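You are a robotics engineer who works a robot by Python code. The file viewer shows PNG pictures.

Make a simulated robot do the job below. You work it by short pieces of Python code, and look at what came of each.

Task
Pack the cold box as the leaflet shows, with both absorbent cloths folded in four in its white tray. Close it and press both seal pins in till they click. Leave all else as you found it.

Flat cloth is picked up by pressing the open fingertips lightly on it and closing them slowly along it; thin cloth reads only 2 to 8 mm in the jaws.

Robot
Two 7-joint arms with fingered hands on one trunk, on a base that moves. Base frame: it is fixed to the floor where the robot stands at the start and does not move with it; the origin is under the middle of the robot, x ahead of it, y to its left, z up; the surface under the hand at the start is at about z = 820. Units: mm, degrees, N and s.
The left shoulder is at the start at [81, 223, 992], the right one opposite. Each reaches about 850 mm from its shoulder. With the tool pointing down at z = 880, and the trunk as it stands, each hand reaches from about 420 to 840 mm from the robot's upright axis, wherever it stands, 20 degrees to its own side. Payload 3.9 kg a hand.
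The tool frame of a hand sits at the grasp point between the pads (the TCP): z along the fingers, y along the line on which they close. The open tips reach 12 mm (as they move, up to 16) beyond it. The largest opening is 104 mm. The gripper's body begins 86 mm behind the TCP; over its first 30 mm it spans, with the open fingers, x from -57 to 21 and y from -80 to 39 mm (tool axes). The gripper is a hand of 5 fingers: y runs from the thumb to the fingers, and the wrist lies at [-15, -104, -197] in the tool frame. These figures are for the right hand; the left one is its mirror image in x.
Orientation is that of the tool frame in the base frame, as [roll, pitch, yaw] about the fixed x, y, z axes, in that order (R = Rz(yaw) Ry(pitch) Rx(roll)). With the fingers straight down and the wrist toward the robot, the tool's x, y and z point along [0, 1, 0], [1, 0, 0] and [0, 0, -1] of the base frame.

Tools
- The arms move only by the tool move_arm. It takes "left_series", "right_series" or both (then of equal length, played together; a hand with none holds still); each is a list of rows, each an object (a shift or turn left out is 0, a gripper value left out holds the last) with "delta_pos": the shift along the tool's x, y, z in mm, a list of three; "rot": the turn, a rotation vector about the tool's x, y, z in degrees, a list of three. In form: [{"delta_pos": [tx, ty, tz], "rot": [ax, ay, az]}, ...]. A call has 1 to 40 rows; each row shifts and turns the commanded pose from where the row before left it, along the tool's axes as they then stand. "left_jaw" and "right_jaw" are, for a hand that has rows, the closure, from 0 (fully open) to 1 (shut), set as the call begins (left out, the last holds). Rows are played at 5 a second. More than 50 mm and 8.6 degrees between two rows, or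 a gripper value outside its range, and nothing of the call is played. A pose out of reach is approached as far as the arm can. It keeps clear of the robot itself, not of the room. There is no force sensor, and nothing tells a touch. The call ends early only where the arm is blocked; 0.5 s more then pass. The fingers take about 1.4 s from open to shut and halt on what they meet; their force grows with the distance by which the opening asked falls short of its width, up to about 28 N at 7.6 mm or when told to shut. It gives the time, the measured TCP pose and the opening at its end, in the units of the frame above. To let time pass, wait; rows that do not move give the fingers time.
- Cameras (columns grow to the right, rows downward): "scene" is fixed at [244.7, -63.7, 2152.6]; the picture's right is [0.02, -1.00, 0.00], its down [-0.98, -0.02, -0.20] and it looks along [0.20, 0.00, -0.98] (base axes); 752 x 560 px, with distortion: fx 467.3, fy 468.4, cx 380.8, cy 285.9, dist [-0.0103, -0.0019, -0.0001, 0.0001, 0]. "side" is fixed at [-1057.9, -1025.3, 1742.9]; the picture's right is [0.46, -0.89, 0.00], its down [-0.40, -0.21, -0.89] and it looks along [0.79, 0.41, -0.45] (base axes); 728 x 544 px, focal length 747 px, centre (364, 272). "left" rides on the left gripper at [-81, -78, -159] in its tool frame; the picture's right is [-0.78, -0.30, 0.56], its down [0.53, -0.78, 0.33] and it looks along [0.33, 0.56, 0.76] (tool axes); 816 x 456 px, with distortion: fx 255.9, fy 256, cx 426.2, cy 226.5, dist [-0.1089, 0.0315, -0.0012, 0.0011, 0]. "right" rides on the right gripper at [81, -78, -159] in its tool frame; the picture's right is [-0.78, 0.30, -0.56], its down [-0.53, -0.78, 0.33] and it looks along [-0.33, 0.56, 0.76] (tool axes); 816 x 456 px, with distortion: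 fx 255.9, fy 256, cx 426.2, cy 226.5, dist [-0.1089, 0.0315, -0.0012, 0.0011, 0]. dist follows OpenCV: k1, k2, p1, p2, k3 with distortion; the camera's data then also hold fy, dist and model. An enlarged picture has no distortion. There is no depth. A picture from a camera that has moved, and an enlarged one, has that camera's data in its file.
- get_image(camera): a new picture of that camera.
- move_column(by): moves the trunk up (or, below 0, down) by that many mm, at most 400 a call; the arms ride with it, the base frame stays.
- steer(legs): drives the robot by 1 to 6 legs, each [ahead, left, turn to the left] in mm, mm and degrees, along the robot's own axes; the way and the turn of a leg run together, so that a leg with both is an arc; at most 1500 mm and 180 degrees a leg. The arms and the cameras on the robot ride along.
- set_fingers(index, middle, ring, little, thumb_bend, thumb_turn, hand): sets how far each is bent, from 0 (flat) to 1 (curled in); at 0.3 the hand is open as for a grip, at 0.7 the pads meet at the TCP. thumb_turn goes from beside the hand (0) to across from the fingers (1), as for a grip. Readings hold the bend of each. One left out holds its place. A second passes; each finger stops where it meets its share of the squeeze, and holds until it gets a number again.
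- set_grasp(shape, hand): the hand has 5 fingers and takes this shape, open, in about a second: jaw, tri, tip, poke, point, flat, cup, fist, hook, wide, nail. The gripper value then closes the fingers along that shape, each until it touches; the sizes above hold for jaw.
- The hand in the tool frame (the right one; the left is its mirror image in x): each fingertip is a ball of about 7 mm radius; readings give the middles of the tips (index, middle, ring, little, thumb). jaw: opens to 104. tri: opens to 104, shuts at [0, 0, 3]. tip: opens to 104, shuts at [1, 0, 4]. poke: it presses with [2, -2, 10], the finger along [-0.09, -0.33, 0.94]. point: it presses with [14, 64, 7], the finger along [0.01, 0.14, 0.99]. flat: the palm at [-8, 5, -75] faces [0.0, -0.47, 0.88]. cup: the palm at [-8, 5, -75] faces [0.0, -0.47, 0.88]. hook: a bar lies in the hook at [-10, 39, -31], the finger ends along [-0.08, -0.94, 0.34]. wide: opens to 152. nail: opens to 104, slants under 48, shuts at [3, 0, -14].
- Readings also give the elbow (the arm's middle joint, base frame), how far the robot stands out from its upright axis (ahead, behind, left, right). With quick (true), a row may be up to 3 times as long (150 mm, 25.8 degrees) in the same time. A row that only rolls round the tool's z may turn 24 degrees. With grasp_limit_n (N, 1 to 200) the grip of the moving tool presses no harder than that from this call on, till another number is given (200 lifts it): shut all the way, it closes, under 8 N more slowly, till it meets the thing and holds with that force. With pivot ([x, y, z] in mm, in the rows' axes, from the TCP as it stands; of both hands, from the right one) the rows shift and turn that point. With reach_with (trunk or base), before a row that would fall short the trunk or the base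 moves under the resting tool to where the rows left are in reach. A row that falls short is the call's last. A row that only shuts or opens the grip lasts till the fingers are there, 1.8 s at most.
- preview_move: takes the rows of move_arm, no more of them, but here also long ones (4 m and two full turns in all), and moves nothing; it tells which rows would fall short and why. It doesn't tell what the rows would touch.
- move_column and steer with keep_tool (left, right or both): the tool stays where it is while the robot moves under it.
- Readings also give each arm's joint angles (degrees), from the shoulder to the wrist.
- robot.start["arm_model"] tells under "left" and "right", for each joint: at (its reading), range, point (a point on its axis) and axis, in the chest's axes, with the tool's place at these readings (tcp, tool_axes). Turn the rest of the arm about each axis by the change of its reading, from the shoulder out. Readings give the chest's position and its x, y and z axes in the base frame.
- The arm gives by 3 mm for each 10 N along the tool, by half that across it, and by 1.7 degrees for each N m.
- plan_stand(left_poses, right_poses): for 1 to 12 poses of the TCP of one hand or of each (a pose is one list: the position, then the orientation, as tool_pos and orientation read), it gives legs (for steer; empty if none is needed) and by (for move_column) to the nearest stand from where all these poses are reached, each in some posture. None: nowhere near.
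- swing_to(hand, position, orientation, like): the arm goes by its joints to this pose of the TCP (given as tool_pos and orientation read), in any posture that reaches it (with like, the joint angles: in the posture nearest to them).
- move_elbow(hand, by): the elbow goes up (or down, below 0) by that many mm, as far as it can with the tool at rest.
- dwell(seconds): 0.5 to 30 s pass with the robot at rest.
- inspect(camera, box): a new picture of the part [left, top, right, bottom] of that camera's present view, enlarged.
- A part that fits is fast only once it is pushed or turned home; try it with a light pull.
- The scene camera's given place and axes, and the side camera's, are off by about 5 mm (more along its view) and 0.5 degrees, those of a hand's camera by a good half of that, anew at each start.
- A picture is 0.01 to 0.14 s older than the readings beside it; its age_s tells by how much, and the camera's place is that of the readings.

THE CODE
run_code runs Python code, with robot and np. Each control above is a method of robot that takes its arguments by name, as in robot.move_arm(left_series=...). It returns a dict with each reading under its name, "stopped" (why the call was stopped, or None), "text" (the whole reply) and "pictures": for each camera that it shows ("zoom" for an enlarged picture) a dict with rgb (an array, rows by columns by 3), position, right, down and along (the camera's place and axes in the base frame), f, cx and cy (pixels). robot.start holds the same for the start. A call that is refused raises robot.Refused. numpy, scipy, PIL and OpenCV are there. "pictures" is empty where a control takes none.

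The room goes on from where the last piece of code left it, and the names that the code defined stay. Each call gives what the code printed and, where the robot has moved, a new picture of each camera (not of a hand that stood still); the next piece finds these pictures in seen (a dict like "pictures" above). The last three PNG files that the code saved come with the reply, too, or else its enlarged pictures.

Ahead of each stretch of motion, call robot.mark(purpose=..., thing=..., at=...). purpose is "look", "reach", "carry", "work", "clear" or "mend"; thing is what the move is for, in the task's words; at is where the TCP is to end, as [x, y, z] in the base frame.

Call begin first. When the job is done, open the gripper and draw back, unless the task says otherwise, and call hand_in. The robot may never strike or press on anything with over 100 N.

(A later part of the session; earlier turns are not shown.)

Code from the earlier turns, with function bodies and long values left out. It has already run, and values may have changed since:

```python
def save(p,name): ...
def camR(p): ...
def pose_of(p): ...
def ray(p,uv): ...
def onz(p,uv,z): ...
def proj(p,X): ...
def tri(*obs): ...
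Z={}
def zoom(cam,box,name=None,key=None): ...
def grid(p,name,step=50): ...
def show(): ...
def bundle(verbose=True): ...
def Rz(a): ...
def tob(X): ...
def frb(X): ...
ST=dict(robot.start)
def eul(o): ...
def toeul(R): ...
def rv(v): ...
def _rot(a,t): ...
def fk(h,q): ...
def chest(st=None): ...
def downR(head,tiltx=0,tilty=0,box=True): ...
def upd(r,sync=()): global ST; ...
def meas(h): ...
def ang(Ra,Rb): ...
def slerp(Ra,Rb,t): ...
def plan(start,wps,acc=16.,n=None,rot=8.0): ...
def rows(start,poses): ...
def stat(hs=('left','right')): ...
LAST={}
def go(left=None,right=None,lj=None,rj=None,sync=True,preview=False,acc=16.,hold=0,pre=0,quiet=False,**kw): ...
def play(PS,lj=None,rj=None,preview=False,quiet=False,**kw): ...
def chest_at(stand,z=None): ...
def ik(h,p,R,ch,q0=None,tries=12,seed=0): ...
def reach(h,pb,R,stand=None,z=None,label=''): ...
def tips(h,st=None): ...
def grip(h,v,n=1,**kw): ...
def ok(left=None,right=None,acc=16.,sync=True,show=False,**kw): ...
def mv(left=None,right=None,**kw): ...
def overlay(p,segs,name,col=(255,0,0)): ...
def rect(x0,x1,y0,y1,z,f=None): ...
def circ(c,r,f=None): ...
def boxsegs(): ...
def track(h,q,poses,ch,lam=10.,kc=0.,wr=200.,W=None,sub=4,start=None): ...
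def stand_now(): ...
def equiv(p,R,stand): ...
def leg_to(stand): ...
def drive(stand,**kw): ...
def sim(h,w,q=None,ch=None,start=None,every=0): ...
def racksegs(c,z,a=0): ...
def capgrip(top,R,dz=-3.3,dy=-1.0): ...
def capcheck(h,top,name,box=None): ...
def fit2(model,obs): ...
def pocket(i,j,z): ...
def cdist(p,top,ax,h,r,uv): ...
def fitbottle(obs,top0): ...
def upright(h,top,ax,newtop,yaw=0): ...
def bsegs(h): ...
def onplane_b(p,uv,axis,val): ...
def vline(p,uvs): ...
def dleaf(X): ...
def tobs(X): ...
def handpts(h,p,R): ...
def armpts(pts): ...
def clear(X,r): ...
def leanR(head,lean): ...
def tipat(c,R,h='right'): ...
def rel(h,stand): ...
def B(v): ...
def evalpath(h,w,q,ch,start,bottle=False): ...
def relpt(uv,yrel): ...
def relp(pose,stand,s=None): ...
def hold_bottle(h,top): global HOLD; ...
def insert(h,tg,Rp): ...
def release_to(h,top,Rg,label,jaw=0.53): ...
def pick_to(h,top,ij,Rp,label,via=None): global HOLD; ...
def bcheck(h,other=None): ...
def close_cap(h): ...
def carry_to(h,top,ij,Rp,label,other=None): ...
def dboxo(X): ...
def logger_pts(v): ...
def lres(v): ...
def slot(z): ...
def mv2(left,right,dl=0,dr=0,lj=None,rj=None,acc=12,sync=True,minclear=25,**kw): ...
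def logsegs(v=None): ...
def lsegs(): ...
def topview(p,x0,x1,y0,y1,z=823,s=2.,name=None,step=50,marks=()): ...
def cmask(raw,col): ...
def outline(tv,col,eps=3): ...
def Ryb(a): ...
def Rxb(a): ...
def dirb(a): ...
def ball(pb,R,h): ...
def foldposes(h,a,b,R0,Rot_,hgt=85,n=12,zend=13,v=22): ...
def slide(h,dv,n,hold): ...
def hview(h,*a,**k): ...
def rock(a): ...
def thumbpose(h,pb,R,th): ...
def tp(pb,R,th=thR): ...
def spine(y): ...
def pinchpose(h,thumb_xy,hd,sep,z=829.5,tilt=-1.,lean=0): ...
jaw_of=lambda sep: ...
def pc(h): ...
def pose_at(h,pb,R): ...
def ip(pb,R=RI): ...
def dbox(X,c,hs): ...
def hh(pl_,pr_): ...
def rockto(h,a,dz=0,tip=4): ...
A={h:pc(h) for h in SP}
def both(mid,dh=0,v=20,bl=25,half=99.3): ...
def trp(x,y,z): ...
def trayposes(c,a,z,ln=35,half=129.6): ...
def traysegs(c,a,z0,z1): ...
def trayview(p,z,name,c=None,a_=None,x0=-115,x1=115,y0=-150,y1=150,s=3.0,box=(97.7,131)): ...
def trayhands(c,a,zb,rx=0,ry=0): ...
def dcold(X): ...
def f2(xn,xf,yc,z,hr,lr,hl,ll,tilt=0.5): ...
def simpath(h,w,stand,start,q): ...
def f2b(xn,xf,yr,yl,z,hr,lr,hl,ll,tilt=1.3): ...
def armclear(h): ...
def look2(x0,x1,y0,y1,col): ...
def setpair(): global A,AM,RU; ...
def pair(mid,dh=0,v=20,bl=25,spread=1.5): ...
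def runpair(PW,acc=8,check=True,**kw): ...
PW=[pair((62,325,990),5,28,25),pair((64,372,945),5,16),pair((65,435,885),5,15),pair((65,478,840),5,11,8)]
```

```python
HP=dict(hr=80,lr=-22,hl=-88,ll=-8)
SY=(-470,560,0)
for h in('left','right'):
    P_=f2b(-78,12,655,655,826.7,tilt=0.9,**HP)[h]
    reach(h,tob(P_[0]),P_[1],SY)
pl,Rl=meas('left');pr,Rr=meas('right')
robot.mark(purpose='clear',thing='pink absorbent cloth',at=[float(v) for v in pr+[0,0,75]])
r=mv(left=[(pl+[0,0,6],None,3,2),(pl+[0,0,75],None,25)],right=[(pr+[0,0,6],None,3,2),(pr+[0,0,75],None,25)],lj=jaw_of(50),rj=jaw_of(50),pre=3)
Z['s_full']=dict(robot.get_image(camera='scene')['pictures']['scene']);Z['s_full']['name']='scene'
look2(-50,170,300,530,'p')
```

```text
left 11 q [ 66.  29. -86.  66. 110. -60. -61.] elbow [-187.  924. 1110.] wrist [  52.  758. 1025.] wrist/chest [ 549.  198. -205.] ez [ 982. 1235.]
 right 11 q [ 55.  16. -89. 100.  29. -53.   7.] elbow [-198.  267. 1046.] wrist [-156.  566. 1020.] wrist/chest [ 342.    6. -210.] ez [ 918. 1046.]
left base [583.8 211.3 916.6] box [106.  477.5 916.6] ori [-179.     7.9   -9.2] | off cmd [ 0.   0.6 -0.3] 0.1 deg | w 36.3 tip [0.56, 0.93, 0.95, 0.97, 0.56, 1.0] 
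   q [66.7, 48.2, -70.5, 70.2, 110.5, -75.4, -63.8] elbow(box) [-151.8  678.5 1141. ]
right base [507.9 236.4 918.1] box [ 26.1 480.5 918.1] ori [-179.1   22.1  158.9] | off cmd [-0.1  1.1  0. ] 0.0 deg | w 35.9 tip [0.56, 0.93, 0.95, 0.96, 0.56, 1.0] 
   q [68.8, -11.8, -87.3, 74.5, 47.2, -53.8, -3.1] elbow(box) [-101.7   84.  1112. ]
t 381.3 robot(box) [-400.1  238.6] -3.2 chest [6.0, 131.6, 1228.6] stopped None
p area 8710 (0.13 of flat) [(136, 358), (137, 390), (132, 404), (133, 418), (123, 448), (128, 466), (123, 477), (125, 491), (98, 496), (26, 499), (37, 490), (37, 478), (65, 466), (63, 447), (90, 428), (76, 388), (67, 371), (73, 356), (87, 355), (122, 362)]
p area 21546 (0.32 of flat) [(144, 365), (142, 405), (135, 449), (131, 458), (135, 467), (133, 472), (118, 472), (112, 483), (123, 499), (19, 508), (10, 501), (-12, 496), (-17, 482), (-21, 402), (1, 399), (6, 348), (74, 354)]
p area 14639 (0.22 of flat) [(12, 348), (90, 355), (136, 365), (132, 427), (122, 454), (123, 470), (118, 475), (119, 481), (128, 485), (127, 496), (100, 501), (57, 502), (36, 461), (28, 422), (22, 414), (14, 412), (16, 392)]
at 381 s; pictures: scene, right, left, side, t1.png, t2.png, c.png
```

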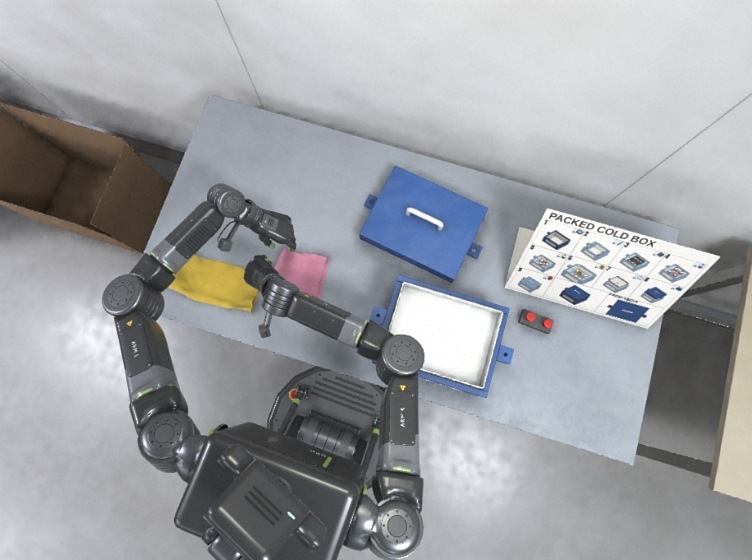

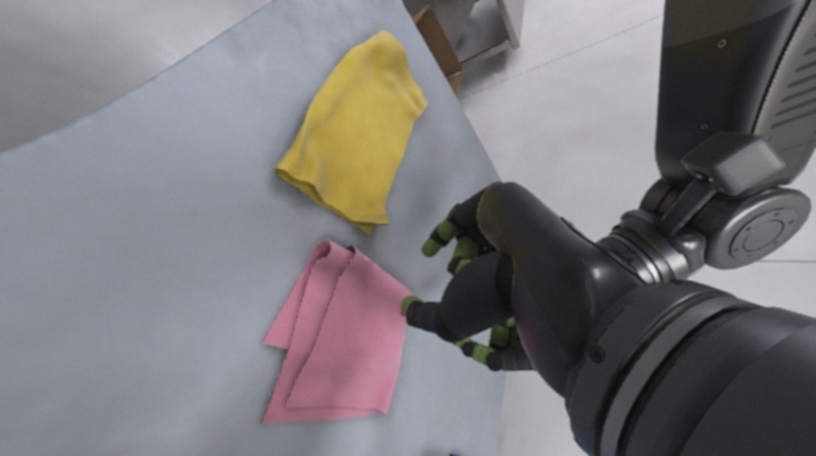

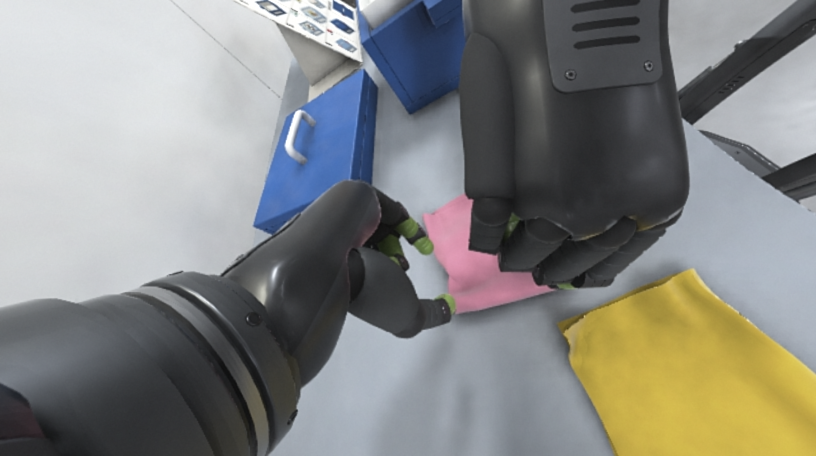

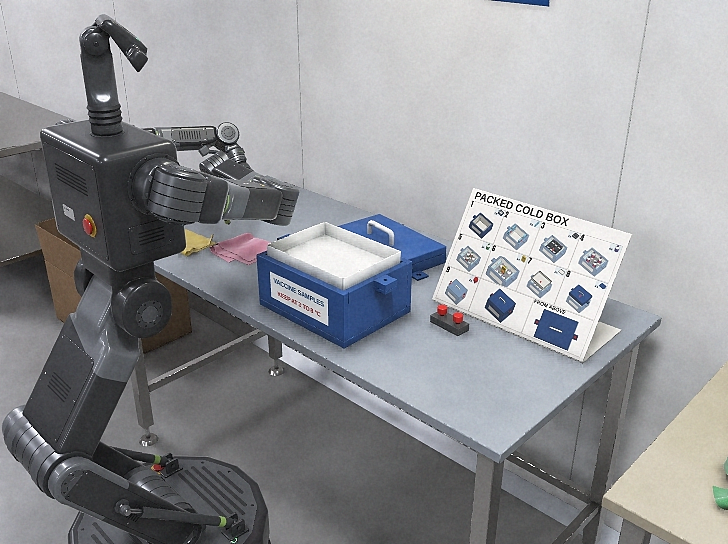

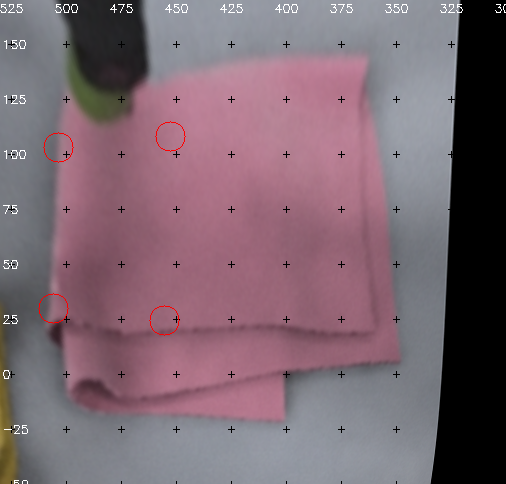

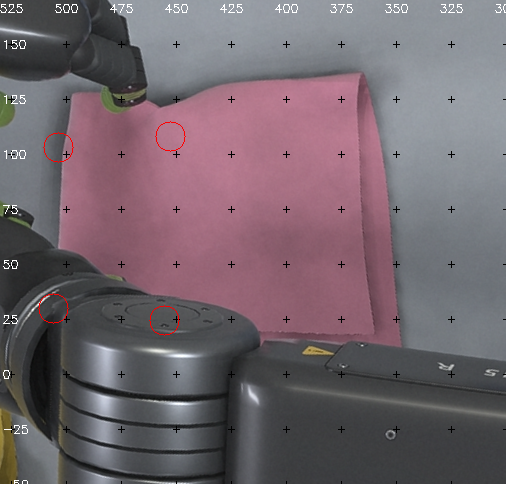

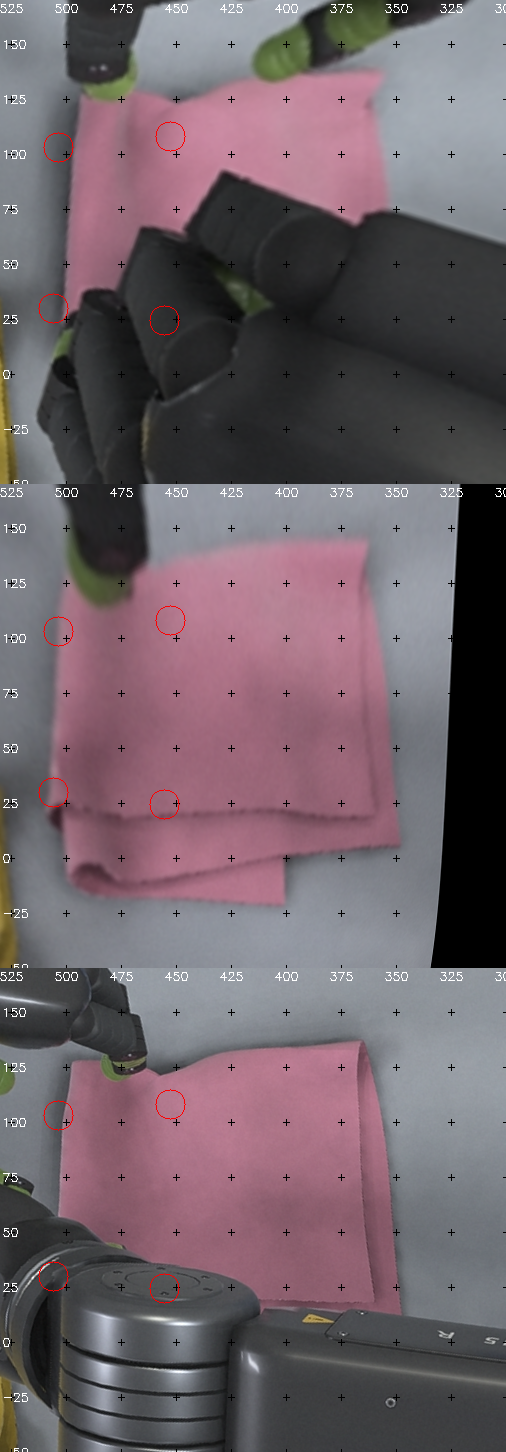

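```python
u=proj(Z['s_full'],[frb([x,y,824]) for x in(-130,70) for y in(490,820)]);p=zoom('scene',[*(u.min(0)-3),*(u.max(0)+3)],key='yel2')
tv=topview(p,-130,70,490,820,z=824,s=3,name='a.png',step=25);cy=outline(tv,'y',2)
p=dict(robot.get_image(camera='right')['pictures']['right']);p['name']='right'
tv=topview(p,-130,70,490,820,z=824,s=3,name='b.png',step=25);outline(tv,'y',2)
p=dict(robot.get_image(camera='left')['pictures']['left']);p['name']='left'
tv=topview(p,-130,70,490,820,z=824,s=3,name='c.png',step=25);outline(tv,'y',2);
```

```text
y area 26722 (0.40 of flat) [(-18, 526), (-8, 562), (0, 575), (6, 580), (33, 586), (31, 609), (32, 660), (25, 711), (28, 742), (-43, 773), (-42, 782), (-44, 783), (-54, 770), (-86, 779), (-97, 686), (-92, 598), (-82, 551), (-82, 524), (-72, 521)]
y area 31262 (0.46 of flat) [(30, 530), (32, 545), (46, 553), (49, 558), (38, 563), (33, 581), (30, 618), (31, 650), (24, 715), (30, 764), (26, 769), (16, 772), (8, 782), (-6, 778), (-18, 781), (-27, 786), (-42, 804), (-55, 804), (-70, 796), (-76, 789), (-85, 760), (-96, 702), (-92, 614), (-82, 558), (-81, 524), (-75, 521), (-40, 522)]
y area 12670 (0.19 of flat) [(34, 531), (32, 555), (37, 567), (32, 604), (33, 630), (-30, 633), (-64, 630), (-94, 598), (-92, 578), (-84, 541), (-83, 522), (-41, 523)]
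at 381 s; pictures: a.png, b.png, c.png
```

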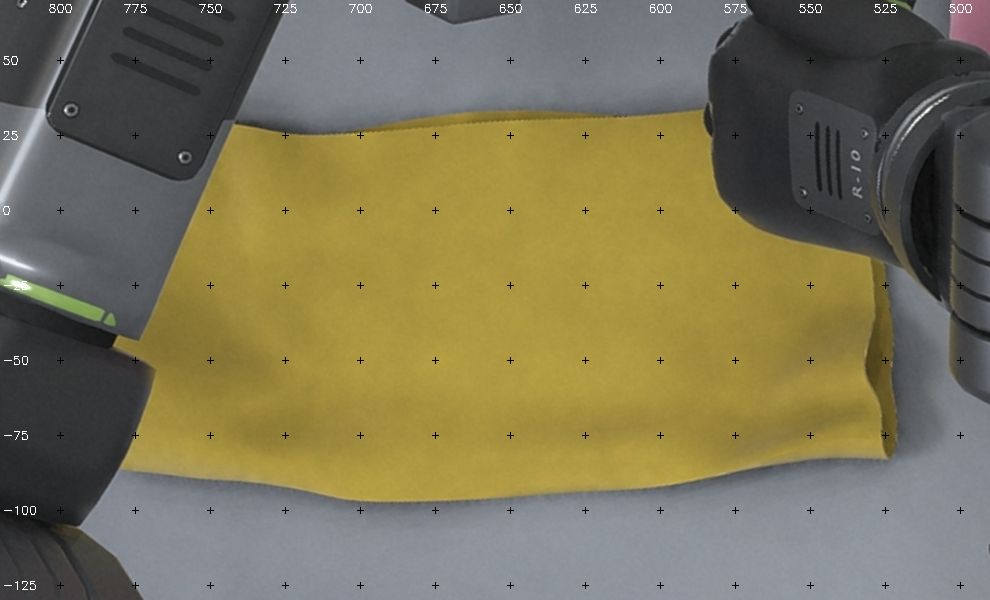

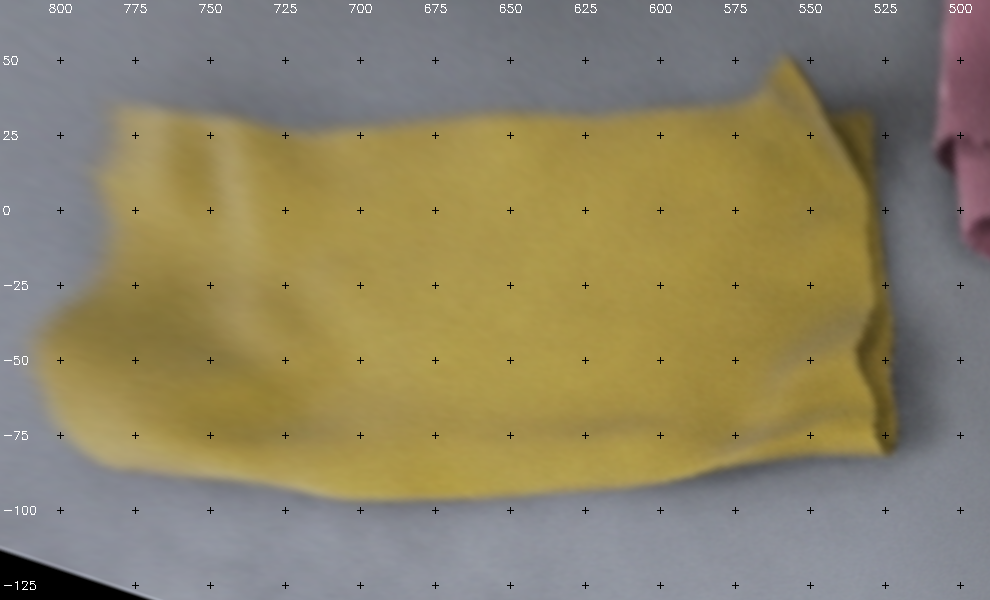

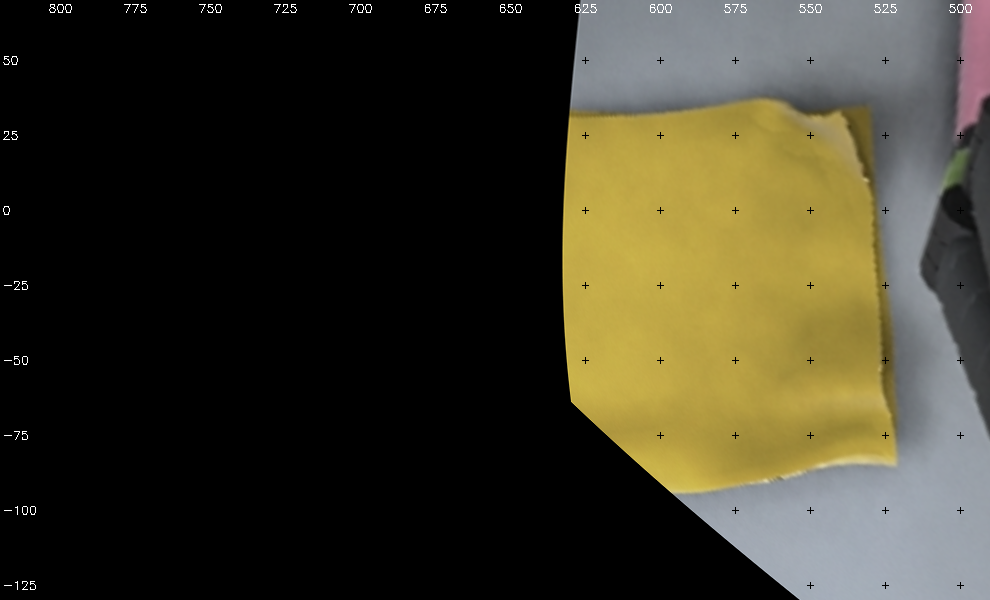

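```python
SY=(-485,440,-3.2)
YC=658
T=f2b(-75,11,YC,YC,826.7,tilt=0.9,**HP)
print('hh',hh(T['left'],T['right']))
robot.mark(purpose='reach',thing='yellow absorbent cloth',at=[float(v) for v in T['right'][0]])
drive(SY)
W={h:[(T[h][0]+[0,0,45],T[h][1],30,20),(T[h][0]+[0,0,14],T[h][1],12)] for h in T}
for h in W: simpath(h,W[h],tuple(stand_now()),meas(h),ST[h+'_joint angles'])
r=mv(left=W['left'],right=W['right'],lj=jaw_of(62),rj=jaw_of(62))
for h in('left','right'):print(h,tobs(tips(h))[[0,4]].round(1))
Z['s_full']=dict(robot.get_image(camera='scene')['pictures']['scene']);Z['s_full']['name']='scene'
look2(-120,60,510,800,'y')
```

```text
hh 35.219762120544885
leg [-96.0, 196.4, -0.0]
{}
left base [555.7 425.1 916.5] box [ 19.6 675.1 916.5] ori [-179.3    8.    -9.2] | off cmd [0. 0. 0.] 0.0 deg | w 36.3 tip [0.56, 0.93, 0.95, 0.97, 0.56, 1.0] 
   q [66.6, 48.0, -70.4, 70.0, 110.7, -75.4, -64.0] elbow(box) [-238.4  877.2 1140. ]
right base [479.5 450.7 917.9] box [-60.7 678.5 917.9] ori [-179.1   22.1  158.9] | off cmd [0. 0. 0.] 0.0 deg | w 35.9 tip [0.56, 0.93, 0.95, 0.96, 0.56, 1.0] 
   q [68.7, -11.6, -87.3, 74.6, 47.2, -53.8, -3.1] elbow(box) [-188.3  282.8 1112. ]
t 383.7 robot(box) [-483.2  431.5] -2.9 chest [-22.2, 346.4, 1228.6] stopped None
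   right n 6 hand-box 355 arm-box 121 err 0.0 margins [103.  11.  54.  67. 118.  61. 166.] end q [ 60. -10. -93.  74.  35. -51.   6.] elb [-204.  273. 1071.]
   left n 6 hand-box 416 arm-box 533 err 0.0 margins [105.  66.  75.  62.  53.  40.  99.] end q [ 60.  43. -72.  64. 110. -72. -73.] elb [-229.  854. 1109.]
left base [543.9 411.5 844.1] box [ 12.  658.7 844.1] ori [-179.2    7.8  -14.2] | off cmd [0.3 1.  0. ] 0.3 deg | w 46.4 tip [0.51, 0.93, 0.95, 0.97, 0.53, 1.0] 
   q [60.3, 42.5, -70.7, 63.8, 108.6, -72.7, -72.8] elbow(box) [-231.5  853.2 1107. ]
right base [459.3 436.6 844.3] box [-76.2 659.3 844.3] ori [-178.9   21.9  154.5] | off cmd [-0.2  0.9  0.2] 0.3 deg | w 46.4 tip [0.52, 0.93, 0.95, 0.96, 0.53, 1.0] 
   q [60.4, -9.3, -91.6, 75.1, 35.4, -51.1, 5.0] elbow(box) [-207.8  270.9 1068. ]
t 385.4 robot(box) [-483.2  431.5] -2.9 chest [-22.4, 346.6, 1228.6] stopped None
left [[ 12.1 627.6 840.1]
 [ 10.9 690.1 841.9]]
right [[-69.  689.4 840.1]
 [-81.1 627.7 841.4]]
y area 24939 (0.37 of flat) [(42, 512), (39, 546), (32, 556), (26, 578), (11, 618), (13, 625), (20, 626), (25, 622), (31, 610), (32, 672), (26, 677), (13, 677), (9, 683), (13, 694), (27, 699), (26, 721), (30, 736), (35, 780), (3, 786), (-16, 782), (-64, 784), (-84, 781), (-97, 702), (-75, 698), (-67, 692), (-66, 671), (-48, 660), (-52, 646), (-34, 631), (-48, 600), (-59, 586), (-59, 564), (-78, 512), (-73, 510), (-64, 515), (-53, 512), (-31, 525), (0, 528), (16, 525)]
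y area 21768 (0.32 of flat) [(60, 528), (60, 549), (31, 573), (32, 605), (28, 616), (-4, 619), (-48, 618), (-65, 624), (-71, 622), (-71, 633), (-63, 640), (-40, 640), (-17, 648), (1, 685), (-1, 688), (-12, 690), (-3, 724), (-6, 737), (-18, 728), (-42, 698), (-53, 693), (-59, 696), (-60, 700), (-50, 712), (-49, 719), (-37, 738), (-24, 766), (-14, 779), (-30, 776), (-36, 767), (-40, 750), (-46, 743), (-44, 758), (-35, 769), (-27, 794), (-32, 799), (-63, 793), (-78, 785), (-85, 777), (-95, 662), (-92, 609), (-81, 570), (-81, 534), (-35, 528), (-38, 545), (-28, 527), (-2, 530)]
y area 24818 (0.37 of flat) [(33, 530), (33, 558), (36, 568), (31, 610), (32, 636), (23, 627), (10, 628), (17, 670), (15, 679), (18, 705), (13, 689), (9, 690), (5, 697), (11, 725), (11, 739), (23, 752), (29, 782), (14, 782), (13, 788), (-14, 782), (-48, 788), (-81, 783), (-86, 779), (-88, 753), (-70, 751), (-56, 738), (-46, 738), (-33, 706), (-50, 680), (-56, 681), (-58, 677), (-72, 678), (-92, 656), (-72, 639), (-74, 628), (-93, 627), (-92, 595), (-82, 550), (-82, 523), (-38, 522)]
at 385 s; pictures: scene, right, left, side, t1.png, t2.png, c.png
```

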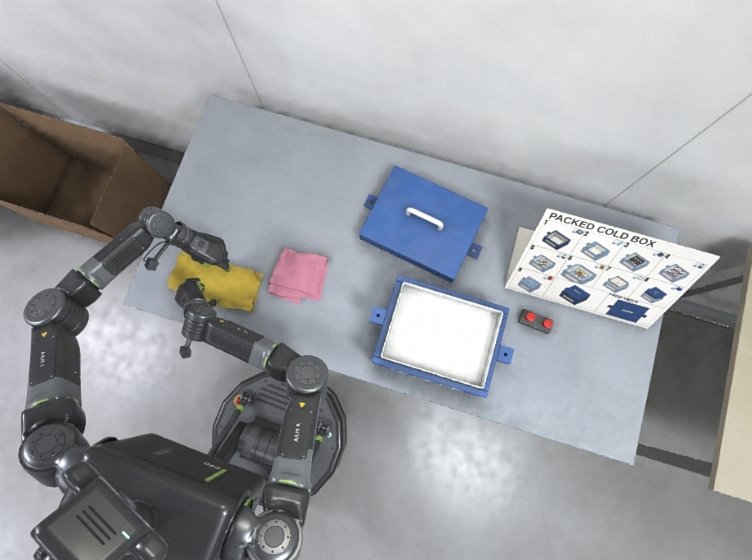

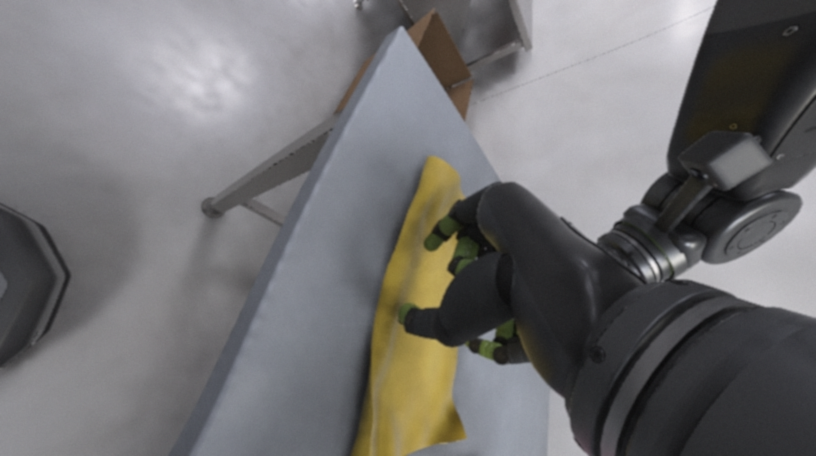

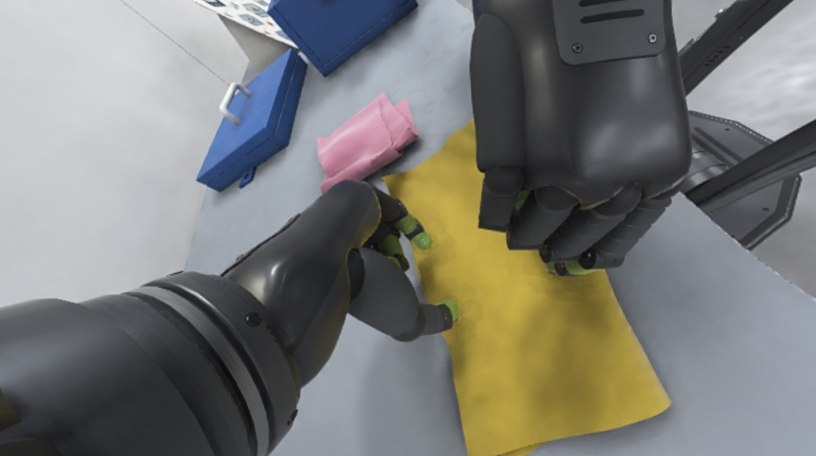

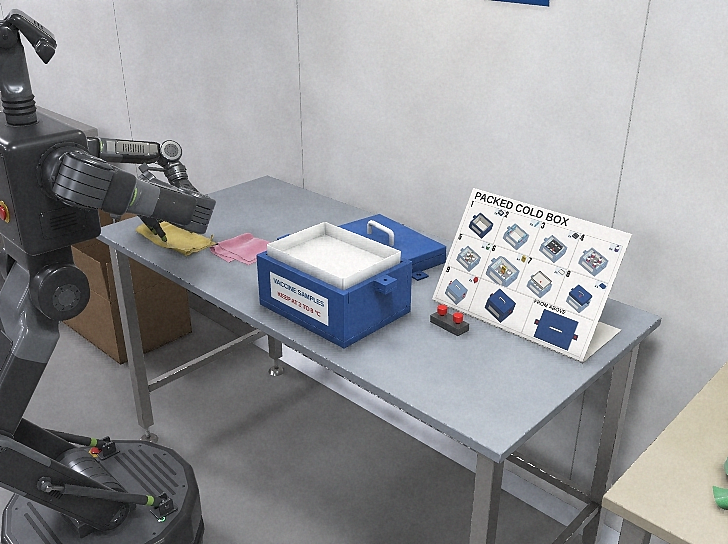

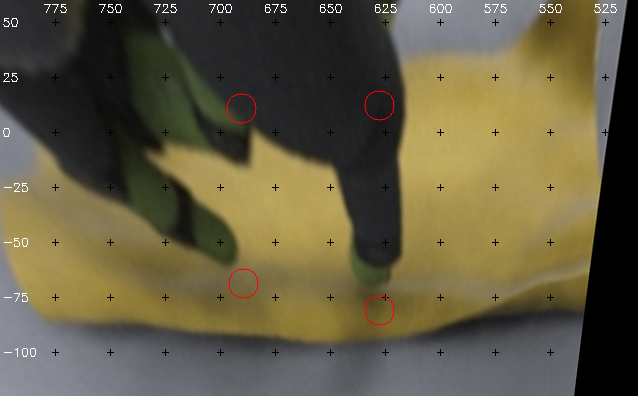

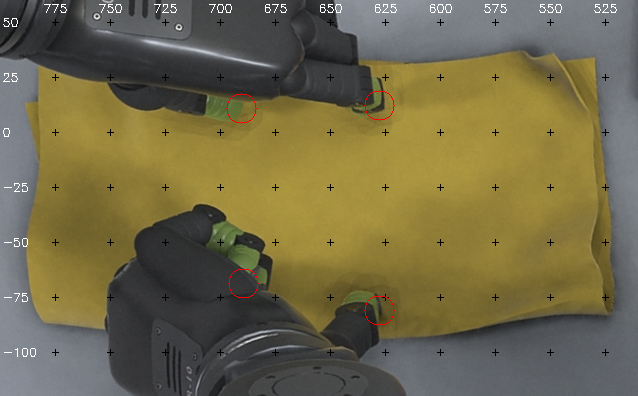

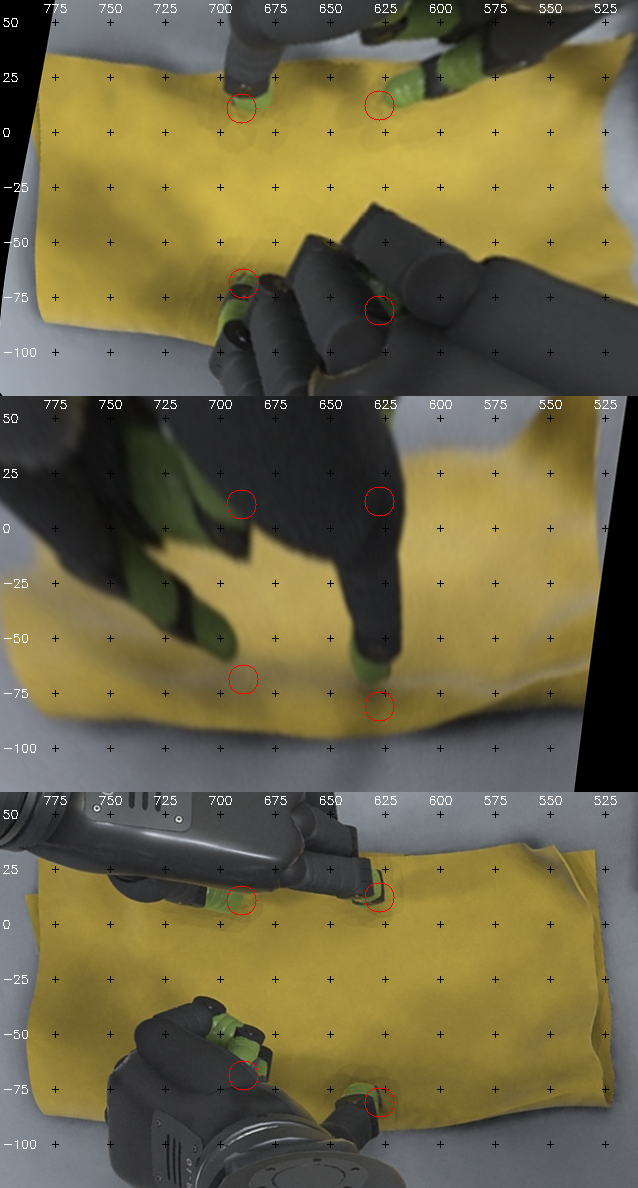

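```python
robot.mark(purpose='work',thing='yellow absorbent cloth',at=[float(v) for v in T['right'][0]])
r=mv(left=[(T['left'][0],T['left'][1],7)],right=[(T['right'][0],T['right'][1],7)])
for h in('left','right'):print(h,tobs(tips(h))[[0,4]].round(1))
def both(v,lim,n=1):
    r=upd(robot.move_arm(left_series=[dict(delta_pos=[0,0,0])]*n,right_series=[dict(delta_pos=[0,0,0])]*n,left_jaw=v,right_jaw=v,grasp_limit_n=lim));LAST['r']=r
    for h in('left','right'):
        t_=tobs(tips(h))[[0,4]];print(h,t_.round(1).tolist(),'sep %.1f'%np.linalg.norm(t_[0]-t_[1]))
    return r
r=both(0.76,7.9)
look2(-120,60,510,800,'y')
```

```text
left base [543.3 409.5 833.3] box [ 12.  656.6 833.3] ori [-179.1    8.2  -13.8] | off cmd [-0.3 -1.   3.2] 0.3 deg | w 46.6 tip [0.52, 0.93, 0.95, 0.97, 0.52, 1.0] 
   q [59.5, 41.2, -70.6, 61.5, 108.4, -72.5, -73.8] elbow(box) [-229.8  847.5 1101. ]
right base [459.1 435.7 832.5] box [-76.1 658.4 832.5] ori [-179.5   22.3  153.7] | off cmd [-0.4  0.   2.4] 0.6 deg | w 46.6 tip [0.51, 0.93, 0.95, 0.96, 0.52, 1.0] 
   q [59.0, -9.4, -92.1, 73.9, 33.3, -49.7, 5.8] elbow(box) [-211.9  270.7 1061. ]
t 386.5 robot(box) [-483.2  431.5] -2.9 chest [-23.7, 346.3, 1228.7] stopped None
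left [[ 12.3 627.  829.1]
 [ 10.6 688.  831.2]]
right [[-68.6 688.4 828.6]
 [-81.4 626.8 829.3]]
left [[12.0, 640.3, 829.4], [10.8, 674.6, 830.4]] sep 34.3
right [[-71.4, 678.2, 828.6], [-78.2, 641.5, 830.0]] sep 37.3
y area 21032 (0.31 of flat) [(43, 533), (40, 554), (25, 580), (8, 636), (9, 645), (18, 646), (31, 620), (30, 644), (35, 646), (33, 657), (25, 662), (10, 659), (4, 667), (6, 674), (14, 684), (26, 685), (26, 701), (37, 762), (18, 762), (17, 768), (-16, 762), (-59, 767), (-84, 765), (-96, 698), (-68, 684), (-65, 679), (-66, 672), (-48, 663), (-53, 648), (-47, 646), (-37, 633), (-41, 621), (-61, 594), (-60, 579), (-79, 531), (-68, 534), (-52, 533), (-28, 545), (3, 547)]
y area 16880 (0.25 of flat) [(60, 549), (60, 570), (30, 590), (32, 633), (20, 633), (-10, 624), (-41, 633), (-69, 635), (-81, 647), (-81, 654), (-71, 659), (-53, 657), (-34, 660), (-19, 689), (-21, 712), (-24, 712), (-44, 694), (-58, 673), (-74, 678), (-67, 696), (-52, 716), (-45, 740), (-32, 753), (-27, 774), (-29, 778), (-40, 779), (-62, 775), (-78, 768), (-86, 760), (-90, 717), (-98, 687), (-97, 668), (-89, 661), (-92, 655), (-93, 627), (-82, 589), (-82, 545), (-63, 538), (-60, 542), (-38, 543), (-37, 549), (-44, 566), (-42, 568), (-30, 547), (-5, 550)]
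y area 20129 (0.30 of flat) [(32, 548), (31, 564), (34, 568), (32, 577), (35, 587), (30, 634), (12, 631), (5, 649), (13, 654), (15, 666), (14, 669), (4, 668), (2, 672), (11, 710), (8, 724), (13, 734), (22, 742), (24, 760), (16, 761), (14, 767), (-13, 761), (-54, 768), (-85, 764), (-89, 746), (-71, 744), (-58, 731), (-48, 731), (-36, 699), (-39, 690), (-55, 672), (-60, 672), (-62, 668), (-75, 669), (-83, 659), (-78, 660), (-72, 655), (-73, 643), (-92, 638), (-92, 610), (-83, 570), (-84, 544), (-44, 542)]
at 388 s; pictures: scene, right, left, side, t1.png, t2.png, c.png
```

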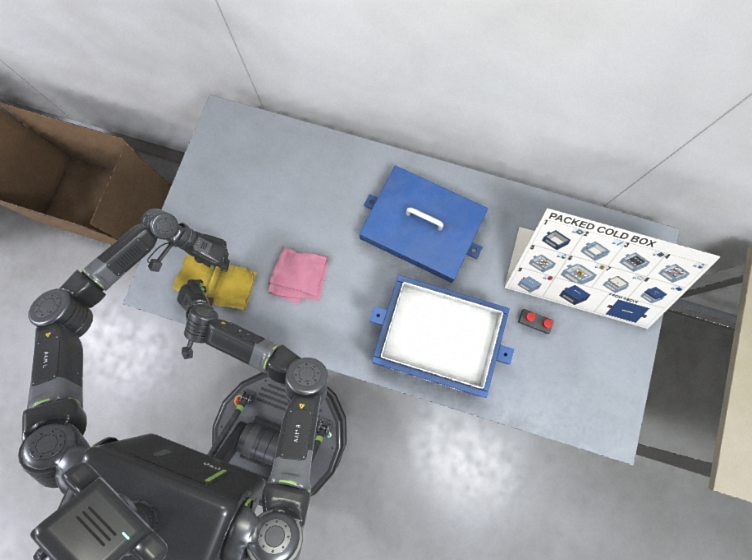

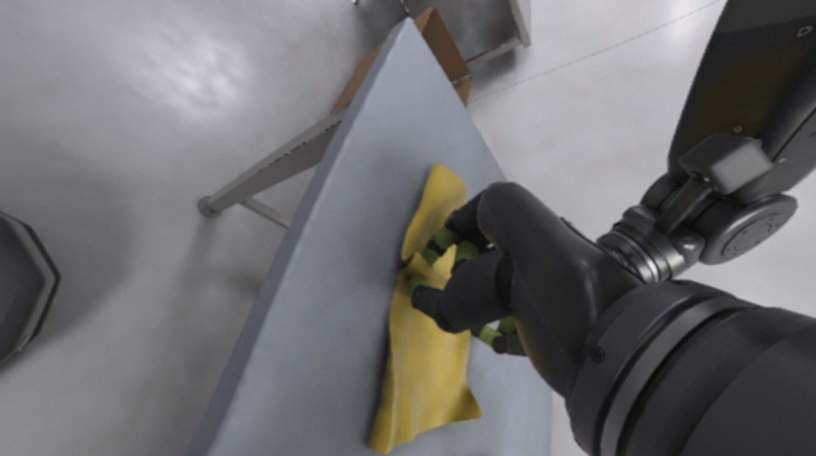

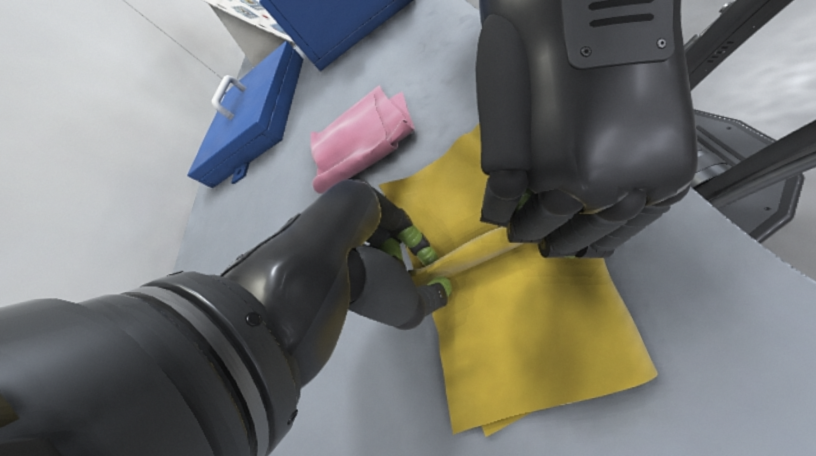

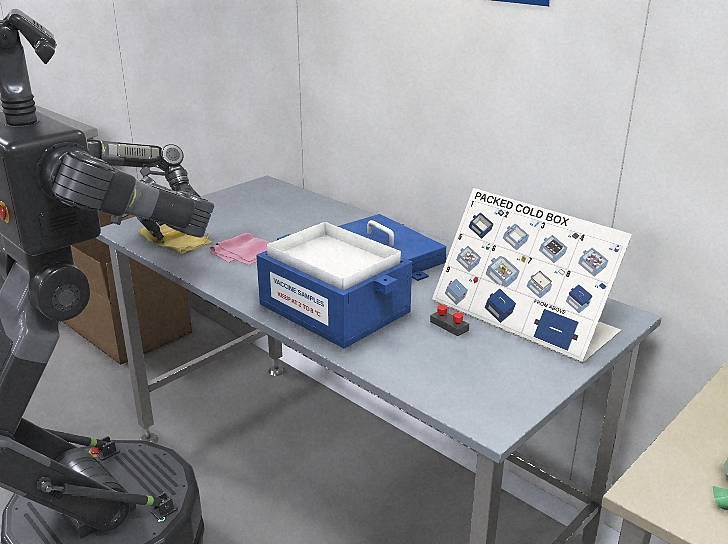

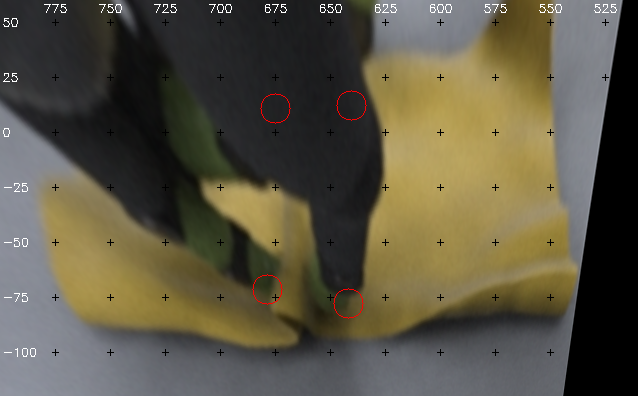

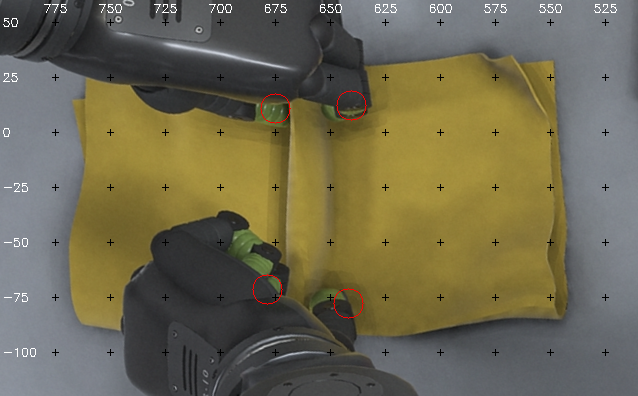

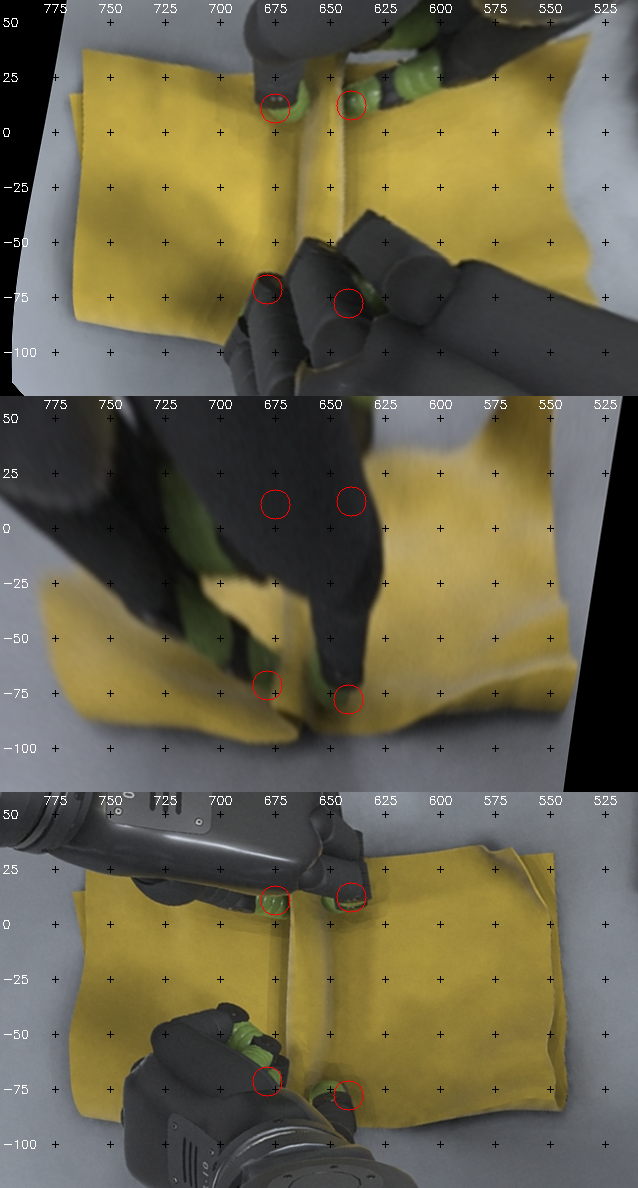

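```python
r=both(1.0,9)
look2(-120,60,510,800,'y')
```

```text
left [[11.1, 647.3, 829.1], [9.3, 665.8, 831.1]] sep 18.7
right [[-73.5, 666.6, 829.0], [-76.0, 650.2, 831.0]] sep 16.7
y area 20172 (0.30 of flat) [(43, 539), (44, 547), (22, 589), (21, 604), (14, 616), (7, 641), (8, 644), (19, 644), (32, 623), (30, 646), (32, 650), (24, 653), (13, 652), (4, 660), (6, 668), (13, 675), (25, 678), (25, 695), (35, 757), (17, 756), (13, 763), (-20, 757), (-85, 759), (-98, 692), (-70, 676), (-65, 663), (-51, 657), (-55, 643), (-51, 642), (-51, 638), (-39, 628), (-60, 593), (-58, 580), (-76, 536), (-68, 539), (-54, 538), (-32, 548), (-1, 551), (16, 549)]
y area 16549 (0.24 of flat) [(60, 554), (60, 575), (30, 594), (35, 620), (33, 634), (36, 638), (-1, 631), (-8, 626), (-15, 631), (-68, 640), (-78, 649), (-78, 656), (-71, 662), (-34, 665), (-23, 677), (-16, 690), (-20, 706), (-26, 706), (-33, 702), (-57, 672), (-72, 676), (-67, 692), (-53, 709), (-45, 734), (-33, 750), (-27, 770), (-32, 775), (-48, 774), (-82, 762), (-86, 757), (-101, 680), (-97, 669), (-90, 669), (-82, 664), (-90, 658), (-92, 651), (-89, 622), (-81, 596), (-80, 546), (-66, 541), (-61, 542), (-58, 546), (-37, 546), (-43, 573), (-34, 564), (-29, 550), (2, 554)]
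y area 19280 (0.29 of flat) [(33, 553), (32, 568), (35, 572), (33, 582), (36, 592), (30, 637), (13, 634), (8, 638), (4, 652), (12, 658), (15, 665), (3, 665), (2, 668), (11, 708), (9, 725), (22, 740), (23, 756), (15, 757), (13, 763), (-19, 757), (-55, 764), (-85, 760), (-88, 745), (-71, 744), (-62, 738), (-57, 730), (-52, 732), (-45, 728), (-37, 697), (-40, 688), (-56, 673), (-76, 666), (-78, 663), (-69, 657), (-70, 647), (-90, 641), (-91, 618), (-82, 572), (-82, 547), (-75, 545), (-39, 546)]
at 389 s; pictures: scene, right, left, side, t1.png, t2.png, c.png
```

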